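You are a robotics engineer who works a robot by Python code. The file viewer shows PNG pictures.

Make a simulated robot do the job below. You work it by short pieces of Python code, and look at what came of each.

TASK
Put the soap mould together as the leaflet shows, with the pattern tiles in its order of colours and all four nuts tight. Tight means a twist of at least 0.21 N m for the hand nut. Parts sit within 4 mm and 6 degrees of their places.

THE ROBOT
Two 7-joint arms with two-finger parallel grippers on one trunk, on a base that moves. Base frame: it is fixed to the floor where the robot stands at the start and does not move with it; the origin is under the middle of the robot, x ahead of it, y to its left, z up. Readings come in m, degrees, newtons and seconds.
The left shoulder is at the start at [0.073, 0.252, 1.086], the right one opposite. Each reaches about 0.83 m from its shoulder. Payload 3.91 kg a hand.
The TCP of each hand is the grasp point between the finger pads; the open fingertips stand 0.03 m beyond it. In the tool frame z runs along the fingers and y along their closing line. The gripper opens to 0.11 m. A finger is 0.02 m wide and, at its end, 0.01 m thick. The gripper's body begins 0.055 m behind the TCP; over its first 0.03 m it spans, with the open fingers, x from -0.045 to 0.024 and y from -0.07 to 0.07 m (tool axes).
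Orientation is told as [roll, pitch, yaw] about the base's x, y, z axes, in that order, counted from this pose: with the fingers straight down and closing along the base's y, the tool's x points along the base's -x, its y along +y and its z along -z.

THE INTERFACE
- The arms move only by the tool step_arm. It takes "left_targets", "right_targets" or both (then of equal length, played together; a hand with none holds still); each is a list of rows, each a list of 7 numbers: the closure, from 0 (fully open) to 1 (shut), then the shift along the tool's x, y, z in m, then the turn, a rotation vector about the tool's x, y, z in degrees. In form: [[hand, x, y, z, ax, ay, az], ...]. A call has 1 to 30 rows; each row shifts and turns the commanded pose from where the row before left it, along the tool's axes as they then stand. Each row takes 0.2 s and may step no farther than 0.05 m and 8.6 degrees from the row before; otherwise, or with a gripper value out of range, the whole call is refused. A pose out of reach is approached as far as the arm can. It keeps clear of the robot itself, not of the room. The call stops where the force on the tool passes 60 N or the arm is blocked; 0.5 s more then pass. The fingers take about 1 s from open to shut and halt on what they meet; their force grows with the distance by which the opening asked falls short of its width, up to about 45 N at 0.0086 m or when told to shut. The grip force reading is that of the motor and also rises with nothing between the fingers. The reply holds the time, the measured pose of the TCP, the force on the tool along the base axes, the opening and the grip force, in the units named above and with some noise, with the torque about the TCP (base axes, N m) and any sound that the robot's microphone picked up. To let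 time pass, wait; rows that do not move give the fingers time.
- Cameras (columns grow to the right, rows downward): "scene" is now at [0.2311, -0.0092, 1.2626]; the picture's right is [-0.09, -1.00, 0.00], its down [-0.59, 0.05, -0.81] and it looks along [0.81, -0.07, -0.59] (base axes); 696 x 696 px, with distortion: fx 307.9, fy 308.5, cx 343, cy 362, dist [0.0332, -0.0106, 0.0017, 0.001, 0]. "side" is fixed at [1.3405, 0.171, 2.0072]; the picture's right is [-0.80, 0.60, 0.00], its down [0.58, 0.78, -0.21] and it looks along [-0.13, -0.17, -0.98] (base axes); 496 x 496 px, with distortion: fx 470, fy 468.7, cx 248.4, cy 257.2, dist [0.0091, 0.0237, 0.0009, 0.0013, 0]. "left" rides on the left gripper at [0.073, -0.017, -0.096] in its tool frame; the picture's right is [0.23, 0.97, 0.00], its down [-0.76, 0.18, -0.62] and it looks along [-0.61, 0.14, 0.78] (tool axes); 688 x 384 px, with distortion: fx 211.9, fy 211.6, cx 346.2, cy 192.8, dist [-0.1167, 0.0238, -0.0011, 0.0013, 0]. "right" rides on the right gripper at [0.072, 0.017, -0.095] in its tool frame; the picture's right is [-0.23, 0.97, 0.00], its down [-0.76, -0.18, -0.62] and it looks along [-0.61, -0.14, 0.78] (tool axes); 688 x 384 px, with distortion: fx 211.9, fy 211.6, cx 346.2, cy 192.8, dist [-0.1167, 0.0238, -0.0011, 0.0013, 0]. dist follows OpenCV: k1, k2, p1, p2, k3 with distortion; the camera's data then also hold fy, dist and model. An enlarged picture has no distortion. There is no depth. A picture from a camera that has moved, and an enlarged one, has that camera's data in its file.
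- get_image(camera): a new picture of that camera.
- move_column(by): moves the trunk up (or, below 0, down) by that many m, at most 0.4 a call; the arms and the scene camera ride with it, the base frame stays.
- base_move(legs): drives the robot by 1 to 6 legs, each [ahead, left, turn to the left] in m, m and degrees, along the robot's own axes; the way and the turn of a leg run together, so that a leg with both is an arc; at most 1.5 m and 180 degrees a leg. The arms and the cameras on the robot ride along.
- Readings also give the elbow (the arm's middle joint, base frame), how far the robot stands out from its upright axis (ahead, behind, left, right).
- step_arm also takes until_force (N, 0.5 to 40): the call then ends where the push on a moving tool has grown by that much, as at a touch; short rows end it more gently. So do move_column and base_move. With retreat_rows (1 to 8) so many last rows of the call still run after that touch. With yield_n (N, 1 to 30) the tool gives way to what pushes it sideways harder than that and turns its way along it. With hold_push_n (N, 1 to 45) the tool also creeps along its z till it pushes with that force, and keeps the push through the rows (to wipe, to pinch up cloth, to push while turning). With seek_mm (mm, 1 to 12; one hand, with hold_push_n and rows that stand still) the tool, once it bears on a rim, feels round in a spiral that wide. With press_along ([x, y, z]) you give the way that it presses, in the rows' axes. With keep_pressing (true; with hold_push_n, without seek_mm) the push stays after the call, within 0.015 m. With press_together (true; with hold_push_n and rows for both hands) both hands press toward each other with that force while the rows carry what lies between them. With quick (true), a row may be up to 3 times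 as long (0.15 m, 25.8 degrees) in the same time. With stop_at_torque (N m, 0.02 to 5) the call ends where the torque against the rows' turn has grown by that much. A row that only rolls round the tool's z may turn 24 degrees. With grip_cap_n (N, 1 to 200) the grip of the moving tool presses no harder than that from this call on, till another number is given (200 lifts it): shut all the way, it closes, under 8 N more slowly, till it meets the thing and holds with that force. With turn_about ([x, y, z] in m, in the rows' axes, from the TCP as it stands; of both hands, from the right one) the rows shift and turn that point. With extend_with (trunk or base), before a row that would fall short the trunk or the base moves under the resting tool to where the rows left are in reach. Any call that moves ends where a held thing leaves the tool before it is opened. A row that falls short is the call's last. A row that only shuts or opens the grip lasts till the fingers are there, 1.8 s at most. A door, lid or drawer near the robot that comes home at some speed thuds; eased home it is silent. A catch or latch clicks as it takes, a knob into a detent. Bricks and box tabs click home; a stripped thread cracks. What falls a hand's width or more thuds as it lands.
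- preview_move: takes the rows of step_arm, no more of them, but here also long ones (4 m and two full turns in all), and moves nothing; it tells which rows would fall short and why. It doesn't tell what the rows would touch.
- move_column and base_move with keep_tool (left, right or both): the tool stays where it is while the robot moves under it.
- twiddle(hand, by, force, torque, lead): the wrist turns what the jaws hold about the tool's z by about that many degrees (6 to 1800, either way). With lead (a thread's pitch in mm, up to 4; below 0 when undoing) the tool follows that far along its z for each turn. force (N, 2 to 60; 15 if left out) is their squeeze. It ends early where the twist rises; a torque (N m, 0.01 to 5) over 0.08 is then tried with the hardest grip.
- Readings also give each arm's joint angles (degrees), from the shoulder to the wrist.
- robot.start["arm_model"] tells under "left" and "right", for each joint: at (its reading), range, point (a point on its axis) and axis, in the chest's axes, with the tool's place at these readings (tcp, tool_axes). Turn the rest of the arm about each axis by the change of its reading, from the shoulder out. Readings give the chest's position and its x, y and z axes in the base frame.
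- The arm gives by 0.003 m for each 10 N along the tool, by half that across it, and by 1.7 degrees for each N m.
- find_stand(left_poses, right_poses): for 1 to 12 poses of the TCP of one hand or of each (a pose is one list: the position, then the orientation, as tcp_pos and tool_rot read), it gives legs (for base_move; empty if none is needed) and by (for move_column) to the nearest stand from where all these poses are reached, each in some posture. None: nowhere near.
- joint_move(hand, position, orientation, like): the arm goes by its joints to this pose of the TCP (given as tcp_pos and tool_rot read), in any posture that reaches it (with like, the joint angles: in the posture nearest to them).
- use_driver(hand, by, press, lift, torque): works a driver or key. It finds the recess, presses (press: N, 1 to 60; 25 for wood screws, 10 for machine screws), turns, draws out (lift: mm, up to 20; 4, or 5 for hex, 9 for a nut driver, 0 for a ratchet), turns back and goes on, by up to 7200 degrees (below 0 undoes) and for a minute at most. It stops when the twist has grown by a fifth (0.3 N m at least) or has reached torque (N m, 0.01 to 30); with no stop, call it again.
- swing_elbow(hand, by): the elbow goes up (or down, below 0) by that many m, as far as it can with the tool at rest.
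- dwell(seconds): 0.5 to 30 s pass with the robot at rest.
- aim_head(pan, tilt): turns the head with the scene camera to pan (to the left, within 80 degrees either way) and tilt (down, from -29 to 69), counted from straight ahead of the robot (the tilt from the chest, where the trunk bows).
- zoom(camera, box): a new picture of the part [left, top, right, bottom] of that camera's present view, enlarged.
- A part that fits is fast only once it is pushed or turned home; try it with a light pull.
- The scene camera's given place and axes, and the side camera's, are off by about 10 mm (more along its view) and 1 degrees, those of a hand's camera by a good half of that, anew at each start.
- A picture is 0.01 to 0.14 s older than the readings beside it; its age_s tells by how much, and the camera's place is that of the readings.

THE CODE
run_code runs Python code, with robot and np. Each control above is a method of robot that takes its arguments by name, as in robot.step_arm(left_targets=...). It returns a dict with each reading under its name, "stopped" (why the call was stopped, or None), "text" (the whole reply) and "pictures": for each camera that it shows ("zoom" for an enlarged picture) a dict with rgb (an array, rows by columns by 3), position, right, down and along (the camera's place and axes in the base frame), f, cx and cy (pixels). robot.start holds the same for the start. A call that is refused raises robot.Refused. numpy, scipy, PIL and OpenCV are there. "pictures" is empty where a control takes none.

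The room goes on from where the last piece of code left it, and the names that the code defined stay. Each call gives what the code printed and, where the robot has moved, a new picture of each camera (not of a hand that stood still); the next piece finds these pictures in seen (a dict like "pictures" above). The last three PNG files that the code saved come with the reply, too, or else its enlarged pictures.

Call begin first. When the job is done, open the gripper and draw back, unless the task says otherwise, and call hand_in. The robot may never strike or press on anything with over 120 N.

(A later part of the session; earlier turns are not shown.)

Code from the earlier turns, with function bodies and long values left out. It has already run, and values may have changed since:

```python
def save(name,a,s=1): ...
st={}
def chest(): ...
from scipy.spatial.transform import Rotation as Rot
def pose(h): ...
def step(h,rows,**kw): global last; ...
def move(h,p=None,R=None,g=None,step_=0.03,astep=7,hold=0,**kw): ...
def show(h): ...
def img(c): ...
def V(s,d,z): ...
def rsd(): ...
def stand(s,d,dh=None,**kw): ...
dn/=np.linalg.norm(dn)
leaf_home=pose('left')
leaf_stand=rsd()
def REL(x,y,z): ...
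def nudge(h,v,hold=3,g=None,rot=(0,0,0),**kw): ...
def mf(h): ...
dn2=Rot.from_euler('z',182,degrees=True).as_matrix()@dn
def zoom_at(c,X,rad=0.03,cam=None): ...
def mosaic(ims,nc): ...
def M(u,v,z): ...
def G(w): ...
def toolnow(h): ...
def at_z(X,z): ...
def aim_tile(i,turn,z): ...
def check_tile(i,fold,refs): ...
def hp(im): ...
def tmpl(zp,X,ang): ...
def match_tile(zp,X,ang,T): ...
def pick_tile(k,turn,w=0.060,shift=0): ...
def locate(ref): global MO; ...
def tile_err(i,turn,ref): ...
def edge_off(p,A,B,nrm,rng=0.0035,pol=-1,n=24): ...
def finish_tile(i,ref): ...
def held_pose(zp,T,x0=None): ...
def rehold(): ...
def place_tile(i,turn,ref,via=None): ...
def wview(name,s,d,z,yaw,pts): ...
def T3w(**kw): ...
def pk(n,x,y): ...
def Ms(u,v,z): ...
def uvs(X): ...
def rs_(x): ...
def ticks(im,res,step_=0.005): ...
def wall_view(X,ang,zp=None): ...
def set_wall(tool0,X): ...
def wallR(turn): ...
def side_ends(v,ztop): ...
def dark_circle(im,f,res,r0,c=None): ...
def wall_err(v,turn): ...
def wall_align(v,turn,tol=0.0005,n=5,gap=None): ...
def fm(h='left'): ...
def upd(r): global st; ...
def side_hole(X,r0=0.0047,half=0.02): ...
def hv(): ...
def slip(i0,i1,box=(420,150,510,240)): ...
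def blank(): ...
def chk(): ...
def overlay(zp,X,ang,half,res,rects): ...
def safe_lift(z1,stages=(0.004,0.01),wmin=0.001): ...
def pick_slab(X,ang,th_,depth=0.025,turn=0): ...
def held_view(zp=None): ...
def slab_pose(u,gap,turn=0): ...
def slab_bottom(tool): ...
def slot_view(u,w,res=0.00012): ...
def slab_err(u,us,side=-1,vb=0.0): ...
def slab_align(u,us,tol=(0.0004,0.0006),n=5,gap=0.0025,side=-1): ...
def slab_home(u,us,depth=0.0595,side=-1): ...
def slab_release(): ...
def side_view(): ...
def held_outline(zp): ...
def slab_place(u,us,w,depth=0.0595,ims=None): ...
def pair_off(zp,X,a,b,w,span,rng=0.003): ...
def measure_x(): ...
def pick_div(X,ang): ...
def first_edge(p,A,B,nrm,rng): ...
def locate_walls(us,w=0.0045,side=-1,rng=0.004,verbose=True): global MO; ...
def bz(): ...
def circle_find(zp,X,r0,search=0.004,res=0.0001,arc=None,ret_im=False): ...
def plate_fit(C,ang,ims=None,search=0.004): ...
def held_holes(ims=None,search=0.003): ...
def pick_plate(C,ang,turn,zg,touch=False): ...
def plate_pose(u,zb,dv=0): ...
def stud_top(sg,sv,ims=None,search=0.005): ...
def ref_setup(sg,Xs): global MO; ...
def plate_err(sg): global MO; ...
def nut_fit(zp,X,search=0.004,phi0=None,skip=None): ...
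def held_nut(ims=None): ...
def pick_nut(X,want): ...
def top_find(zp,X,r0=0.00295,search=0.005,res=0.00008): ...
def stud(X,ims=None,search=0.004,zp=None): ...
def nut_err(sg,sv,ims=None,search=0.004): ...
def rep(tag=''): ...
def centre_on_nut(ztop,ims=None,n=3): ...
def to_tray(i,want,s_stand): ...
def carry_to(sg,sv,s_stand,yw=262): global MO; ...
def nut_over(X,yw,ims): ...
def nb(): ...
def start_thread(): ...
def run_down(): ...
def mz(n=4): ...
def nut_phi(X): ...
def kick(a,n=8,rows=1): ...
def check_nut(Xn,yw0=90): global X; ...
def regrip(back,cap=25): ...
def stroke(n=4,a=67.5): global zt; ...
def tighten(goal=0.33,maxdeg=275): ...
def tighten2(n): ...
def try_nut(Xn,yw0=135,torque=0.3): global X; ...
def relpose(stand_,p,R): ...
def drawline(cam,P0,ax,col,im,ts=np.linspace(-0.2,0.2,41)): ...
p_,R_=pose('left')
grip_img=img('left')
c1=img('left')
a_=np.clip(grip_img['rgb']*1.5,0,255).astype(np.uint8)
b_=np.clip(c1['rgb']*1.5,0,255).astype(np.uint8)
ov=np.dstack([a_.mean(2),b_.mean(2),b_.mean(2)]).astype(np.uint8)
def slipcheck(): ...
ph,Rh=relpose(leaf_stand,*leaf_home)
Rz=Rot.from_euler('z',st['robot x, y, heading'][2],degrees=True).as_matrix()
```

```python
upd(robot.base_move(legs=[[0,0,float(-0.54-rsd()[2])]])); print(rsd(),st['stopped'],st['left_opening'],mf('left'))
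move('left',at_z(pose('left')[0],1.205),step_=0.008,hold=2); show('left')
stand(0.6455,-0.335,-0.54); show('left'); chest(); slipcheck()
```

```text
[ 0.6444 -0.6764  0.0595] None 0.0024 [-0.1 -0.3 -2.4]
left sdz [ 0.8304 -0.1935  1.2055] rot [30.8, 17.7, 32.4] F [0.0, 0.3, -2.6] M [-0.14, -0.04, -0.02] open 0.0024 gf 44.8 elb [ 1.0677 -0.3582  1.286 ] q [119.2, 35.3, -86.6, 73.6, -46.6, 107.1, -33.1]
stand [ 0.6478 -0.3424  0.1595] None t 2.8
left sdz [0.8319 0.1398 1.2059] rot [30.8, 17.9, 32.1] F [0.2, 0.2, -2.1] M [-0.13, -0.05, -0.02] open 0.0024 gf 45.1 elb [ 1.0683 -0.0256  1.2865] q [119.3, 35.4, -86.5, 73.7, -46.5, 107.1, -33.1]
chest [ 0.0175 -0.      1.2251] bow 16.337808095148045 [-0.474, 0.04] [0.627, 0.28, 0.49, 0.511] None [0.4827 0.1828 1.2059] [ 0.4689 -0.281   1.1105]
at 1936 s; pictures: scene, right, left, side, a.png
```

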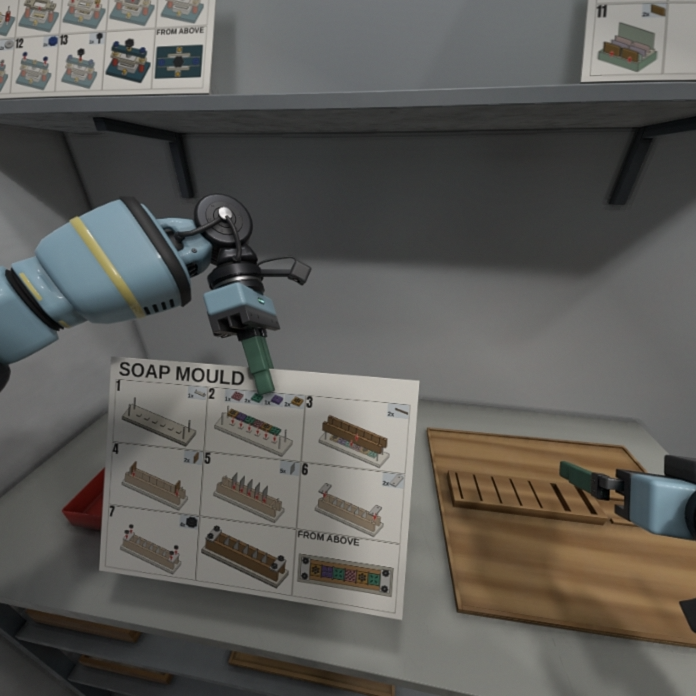

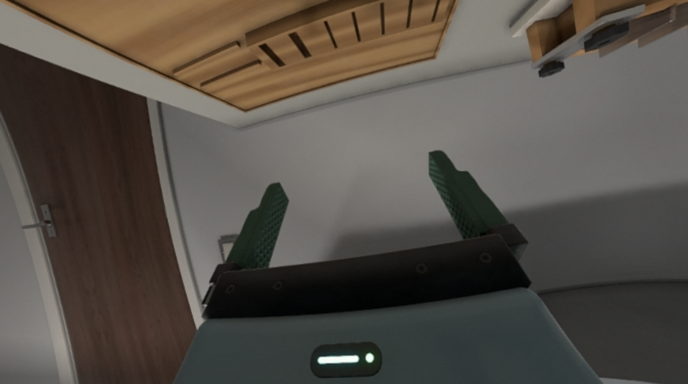

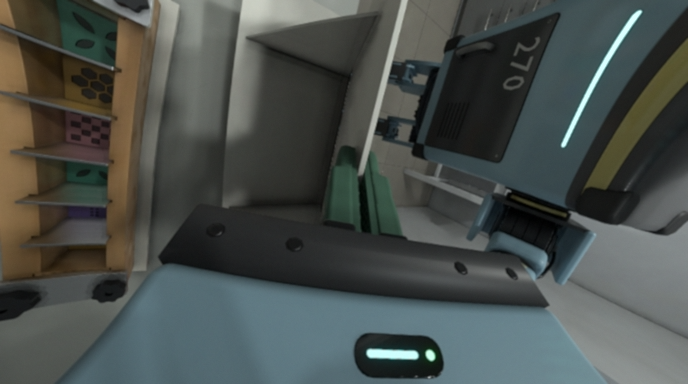

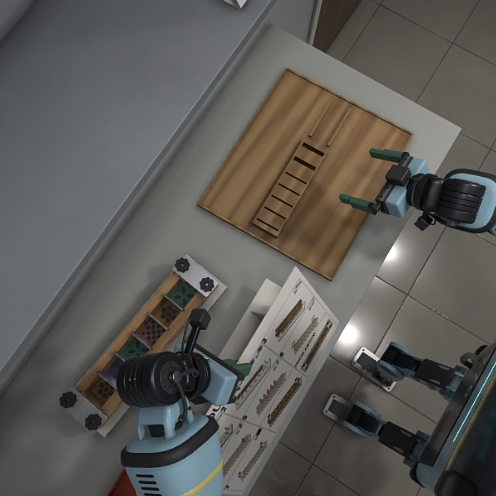

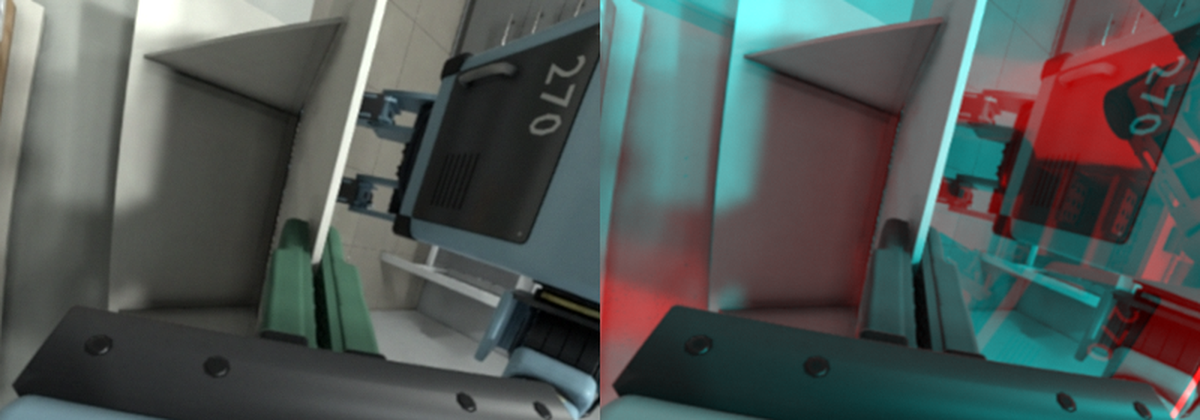

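```python
move('left',at_z(leaf_home[0],1.19)-V(0,0.008,0),leaf_home[1],step_=0.006,astep=2,hold=2,until_force=5); show('left')
move('left',at_z(leaf_home[0],1.132)-V(0,0.004,0),leaf_home[1],step_=0.004,astep=2,hold=3,until_force=2.5); show('left')
def cmp_side():
    a_=robot.start['pictures']['side']['rgb']; b_=img('side')['rgb']; ov=np.dstack([a_.mean(2),b_.mean(2),b_.mean(2)]).astype(np.uint8)
    save('b.png',mosaic([x[230:496,40:360] for x in (b_,ov)],2),2.5)
cmp_side()
```

```text
left sdz [0.8259 0.1734 1.1895] rot [30.6, 17.9, 31.5] F [0.6, 1.2, -2.2] M [-0.16, -0.01, 0.0] open 0.0024 gf 45.0 elb [ 1.0391 -0.0081  1.2791] q [117.5, 29.6, -87.1, 63.0, -49.5, 109.0, -39.0]
left sdz [0.8269 0.1778 1.1302] rot [30.8, 17.4, 31.1] F [-0.8, 0.6, -2.8] M [-0.13, 0.0, -0.01] open 0.0024 gf 45.0 elb [ 1.0431 -0.0016  1.2532] q [112.1, 30.4, -88.1, 65.1, -52.9, 104.8, -41.8]
at 1942 s; pictures: scene, left, side, b.png
```

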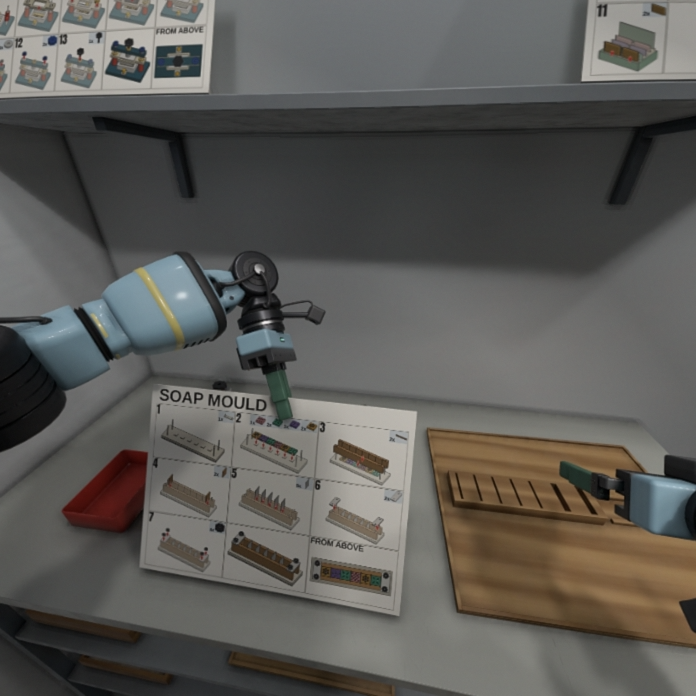

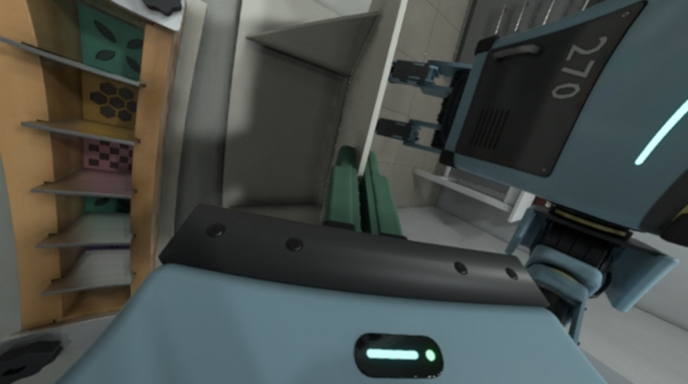

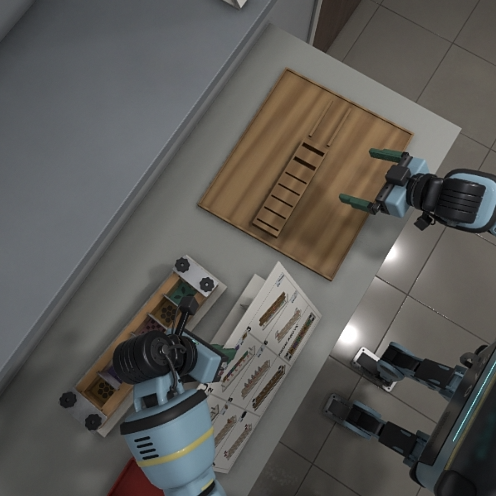

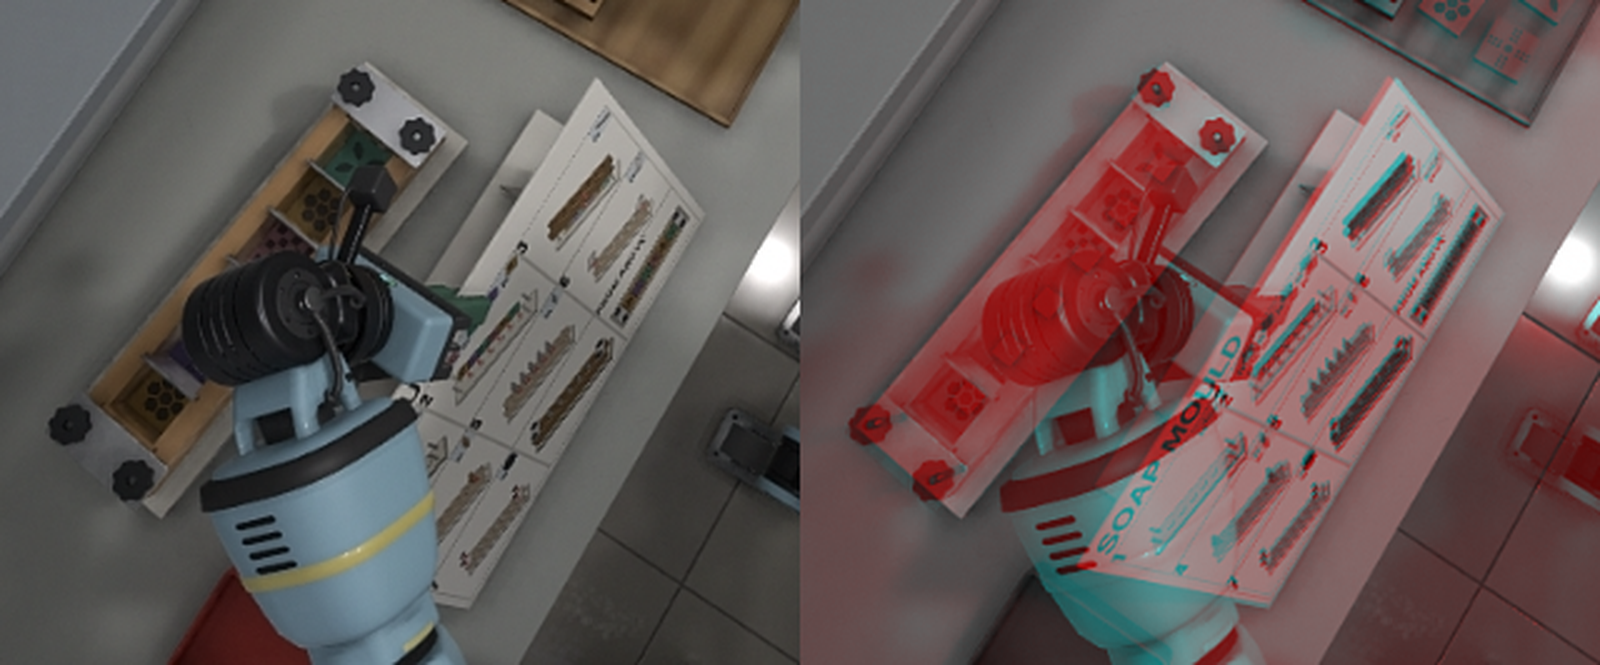

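```python
nudge('left',V(0,0.002,0),hold=2)
for i in range(14):
    nudge('left',[0,0,-0.001],hold=3); F=mf('left'); print(round(st['left_tcp_pos'][2],4),F,st['left_moment'])
    if F[2]>-0.5: break
blank()
```

```text
1.1302 [-0.29  0.27 -2.82] [-0.17, -0.07, 0.02]
1.1283 [-0.12 -0.05 -2.8 ] [-0.19, -0.04, 0.02]
1.1278 [ 0.12 -0.09 -2.57] [-0.18, -0.04, -0.01]
1.1266 [-0.2   0.11 -2.59] [-0.13, -0.02, -0.02]
1.127 [ 0.27  0.1  -2.84] [-0.13, -0.06, -0.03]
1.1252 [-0.02  0.04 -2.95] [-0.17, -0.06, 0.03]
1.1257 [-0.16 -0.2  -2.78] [-0.17, -0.05, -0.02]
1.1241 [ 0.07 -0.35 -1.95] [-0.13, 0.11, 0.03]
1.124 [ 0.37 -0.87 -0.73] [-0.1, 0.11, 0.01]
1.1236 [ 0.71 -1.57  1.99] [-0.04, 0.14, -0.02]
at 1952 s; pictures: scene, left, side, z.png
```

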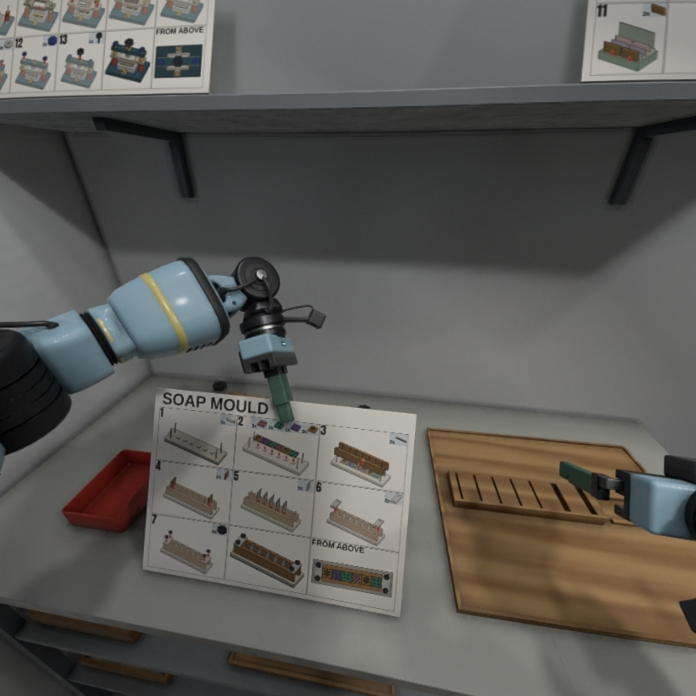

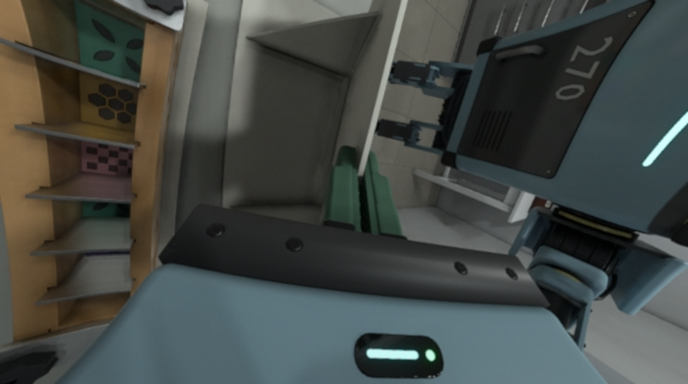

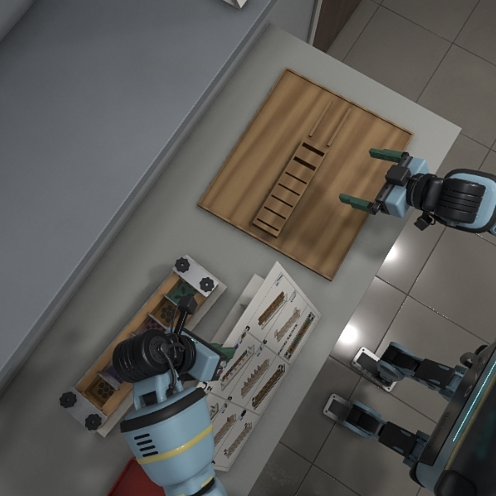

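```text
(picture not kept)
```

```python
nudge('left',[0,0,0.0005],hold=2)
for w in (0.003,0.007,0.012,0.02,0.03,0.045): step('left',[[G(w),0,0,0,0,0,0]]*3); print(w,st['left_opening'],mf('left'))
move('left',pose('left')[0]-0.075*dn,step_=0.005,hold=2,until_force=4); show('left')
assert not st['stopped']
move('left',at_z(pose('left')[0],1.22)-V(0,0.02,0),step_=0.008,hold=1); show('left')
move('left',at_z(pose('left')[0],1.235)-V(0,0.10,0),step_=0.012,hold=2); show('left'); cmp_side()
```

```text
0.003 0.0036 [ 0.2  -0.43 -0.46]
0.007 0.0074 [ 0.47 -0.47 -0.49]
0.012 0.012 [-0.01  0.01  0.03]
0.02 0.0202 [ 0.07 -0.14  0.01]
0.03 0.0301 [ 0.18 -0.27  0.28]
0.045 0.0451 [-0.18  0.04 -0.16]
left sdz [0.8276 0.2143 1.1891] rot [30.6, 17.8, 30.9] F [0.0, -0.1, -0.4] M [0.0, -0.02, 0.01] open 0.0451 gf 0.0 elb [0.9861 0.0108 1.2793] q [117.0, 20.2, -87.0, 43.3, -53.9, 115.3, -48.6]
left sdz [0.8278 0.1941 1.22  ] rot [30.6, 17.8, 30.9] F [-0.4, 0.0, 0.5] M [0.02, 0.01, -0.02] open 0.0451 gf 0.2 elb [1.0054 0.0029 1.296 ] q [120.4, 23.7, -87.8, 50.5, -49.6, 115.0, -43.5]
left sdz [0.8282 0.0951 1.2349] rot [30.6, 17.7, 31.1] F [-0.1, -0.1, -1.1] M [0.02, 0.0, -0.02] open 0.0451 gf 0.1 elb [ 1.0887 -0.0485  1.3128] q [126.0, 40.0, -90.4, 84.8, -40.0, 103.7, -28.3]
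at 1966 s; pictures: scene, left, side, b.png
```

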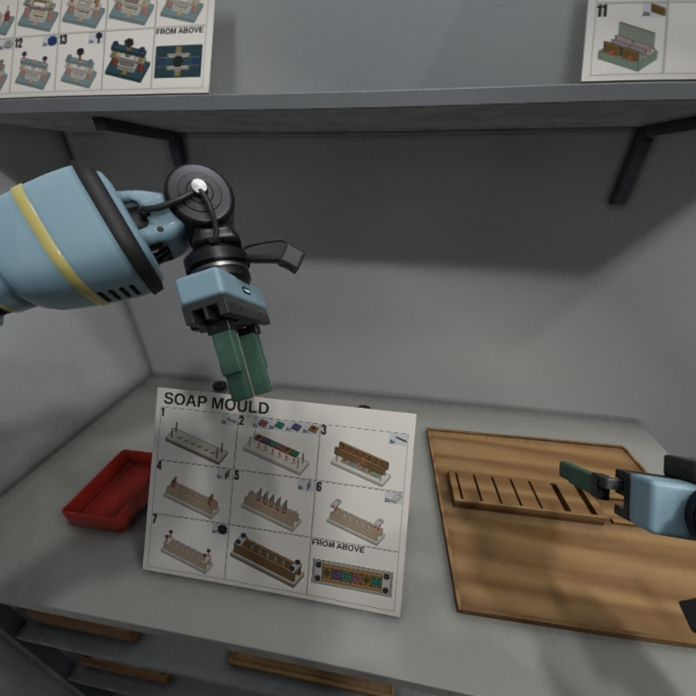

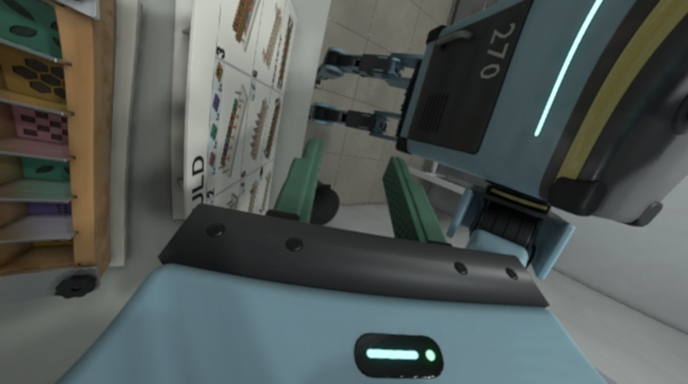

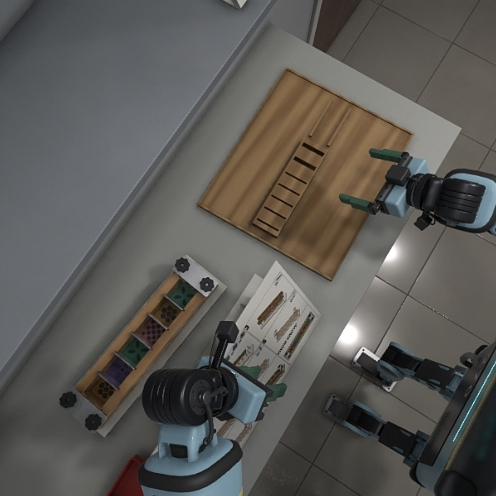

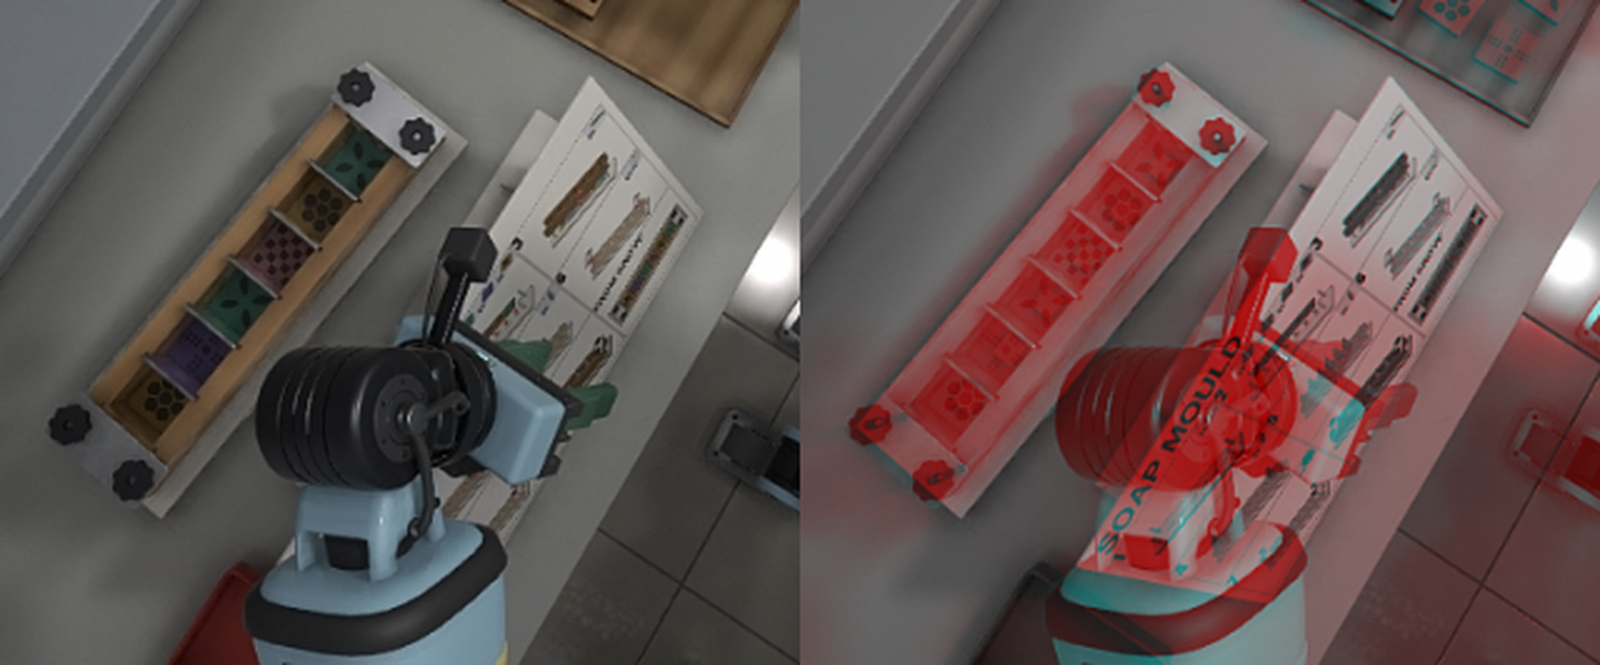

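```python
stand(0.645,-0.68); step('left',[[0,0,0,0,0,0,0]]*3); upd(robot.dwell(seconds=2)); show('left'); print(st['right_opening'])
a_=robot.start['pictures']['side']['rgb']; b_=img('side')['rgb']; ov=np.dstack([a_.mean(2),b_.mean(2),b_.mean(2)]).astype(np.uint8); save('a.png',ov,2)
z=zoom_at('side',M(0,0,0.93),0.24); save('b.png',np.clip(z['rgb']*1.4,0,255).astype(np.uint8),2)
```

```text
stand [ 0.6469 -0.6771  0.1595] None t 2.5
left sdz [ 0.8265 -0.2427  1.2347] rot [30.5, 17.7, 31.0] F [-0.1, -0.3, -0.4] M [0.04, 0.02, 0.03] open 0.1103 gf 0.1 elb [ 1.0883 -0.3837  1.3111] q [125.9, 39.9, -90.4, 84.7, -40.0, 103.7, -28.3]
0.1101
at 1972 s; pictures: scene, right, left, side, a.png, b.png
```

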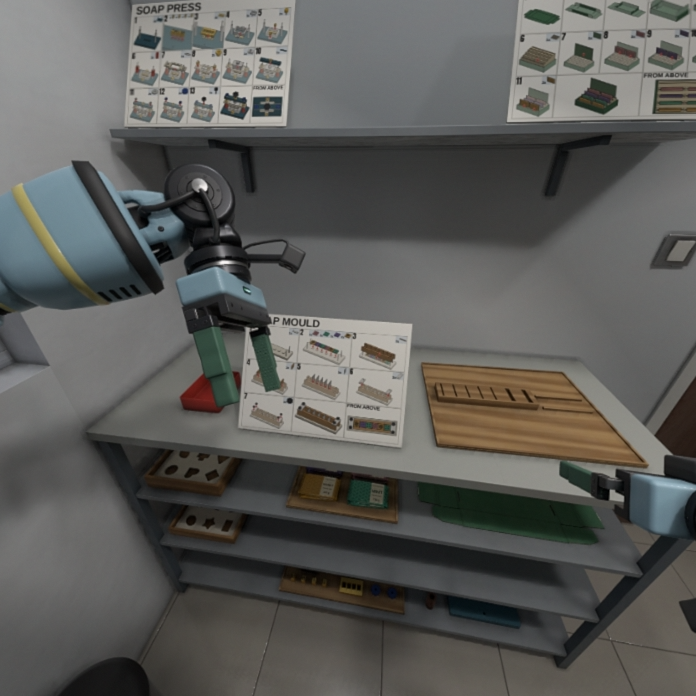

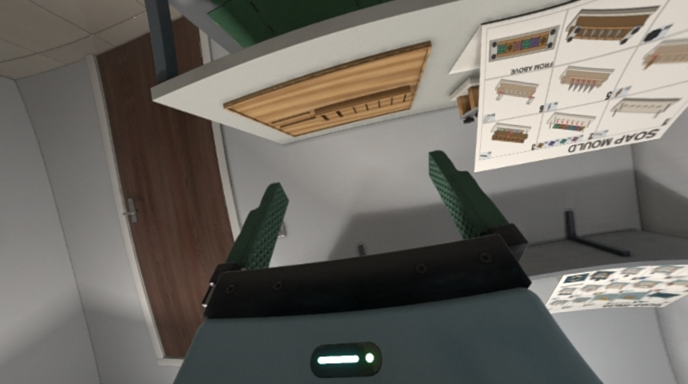

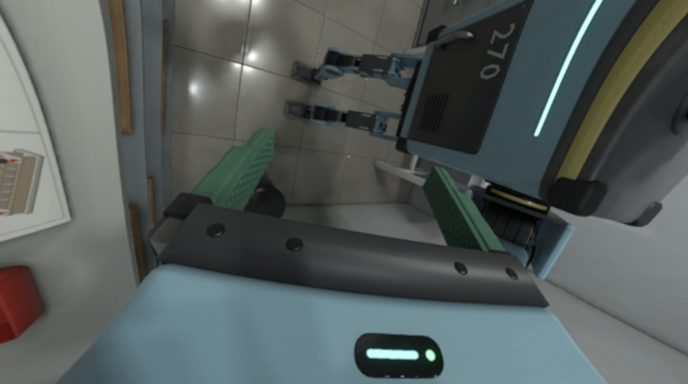

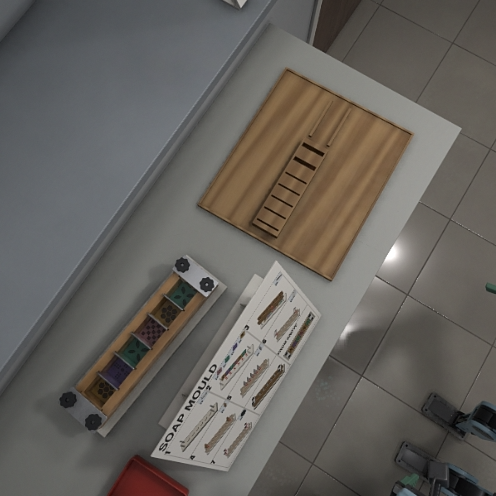

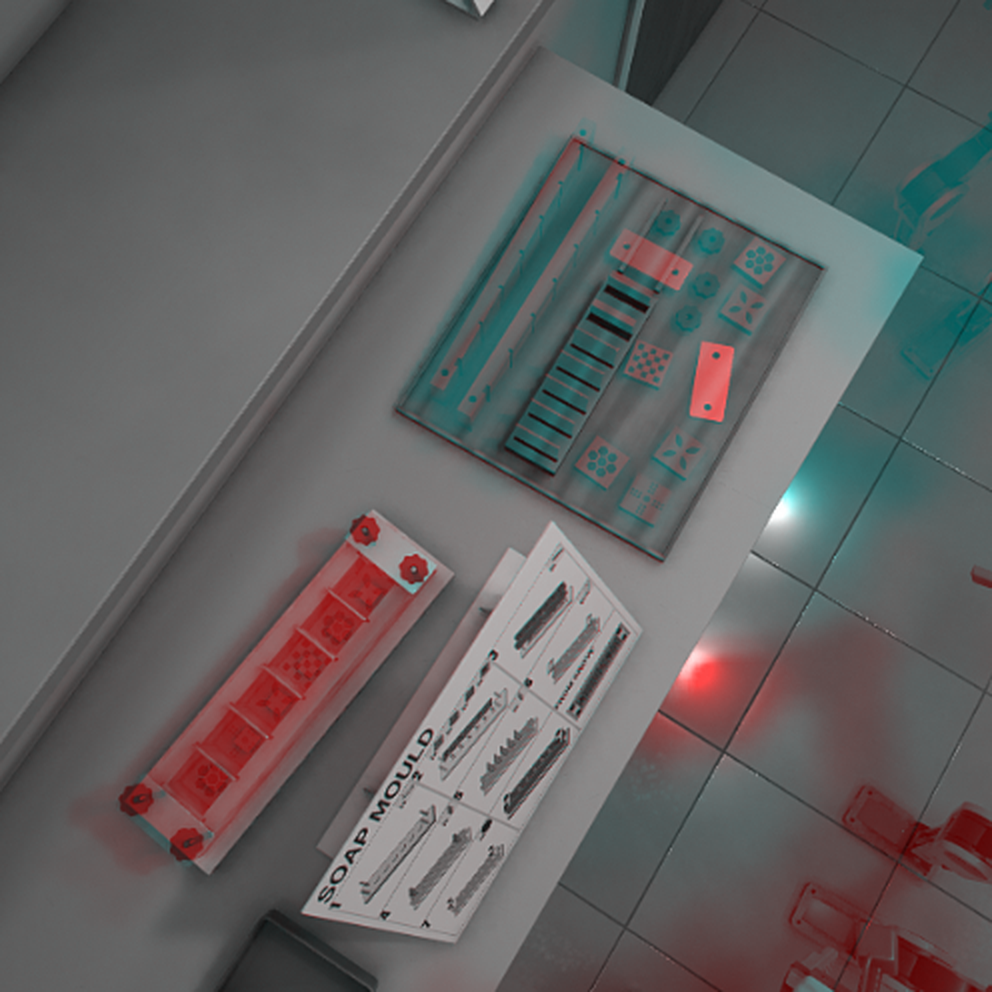

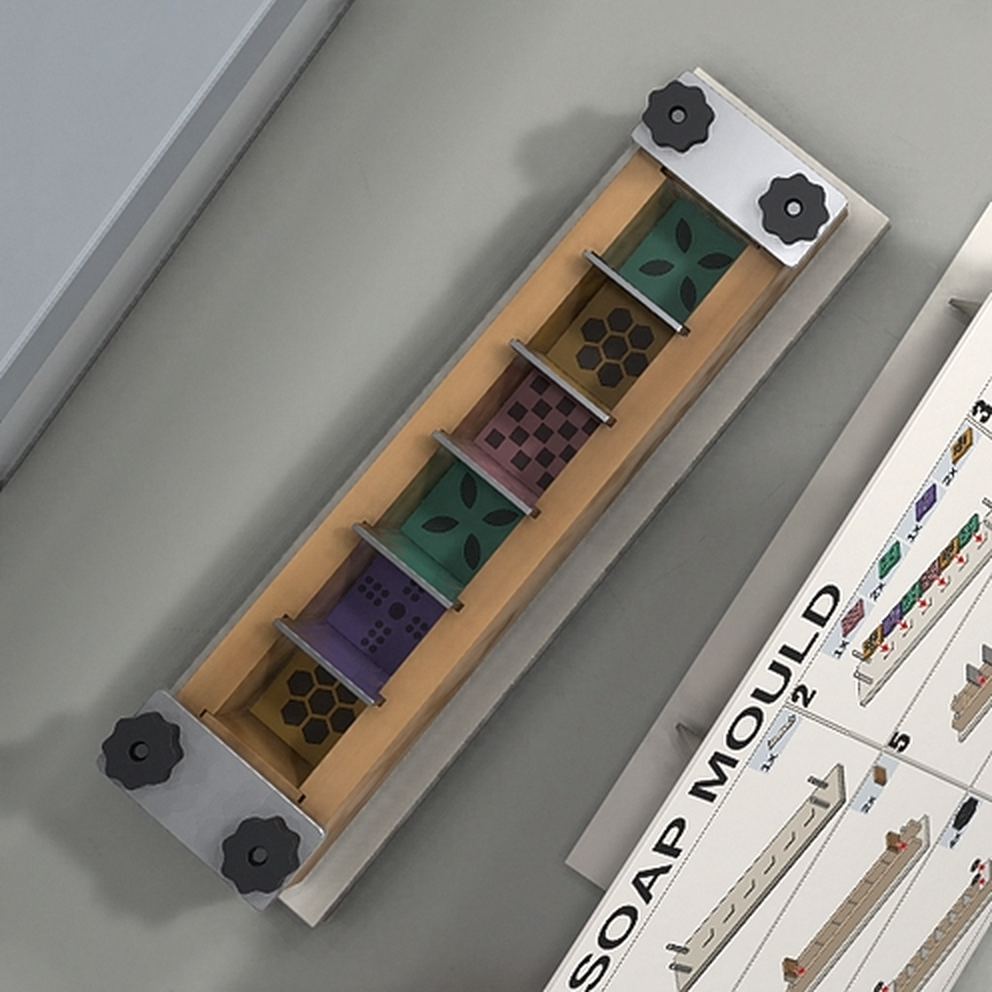

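Request:
hand_in()

```text
Handed in.
```

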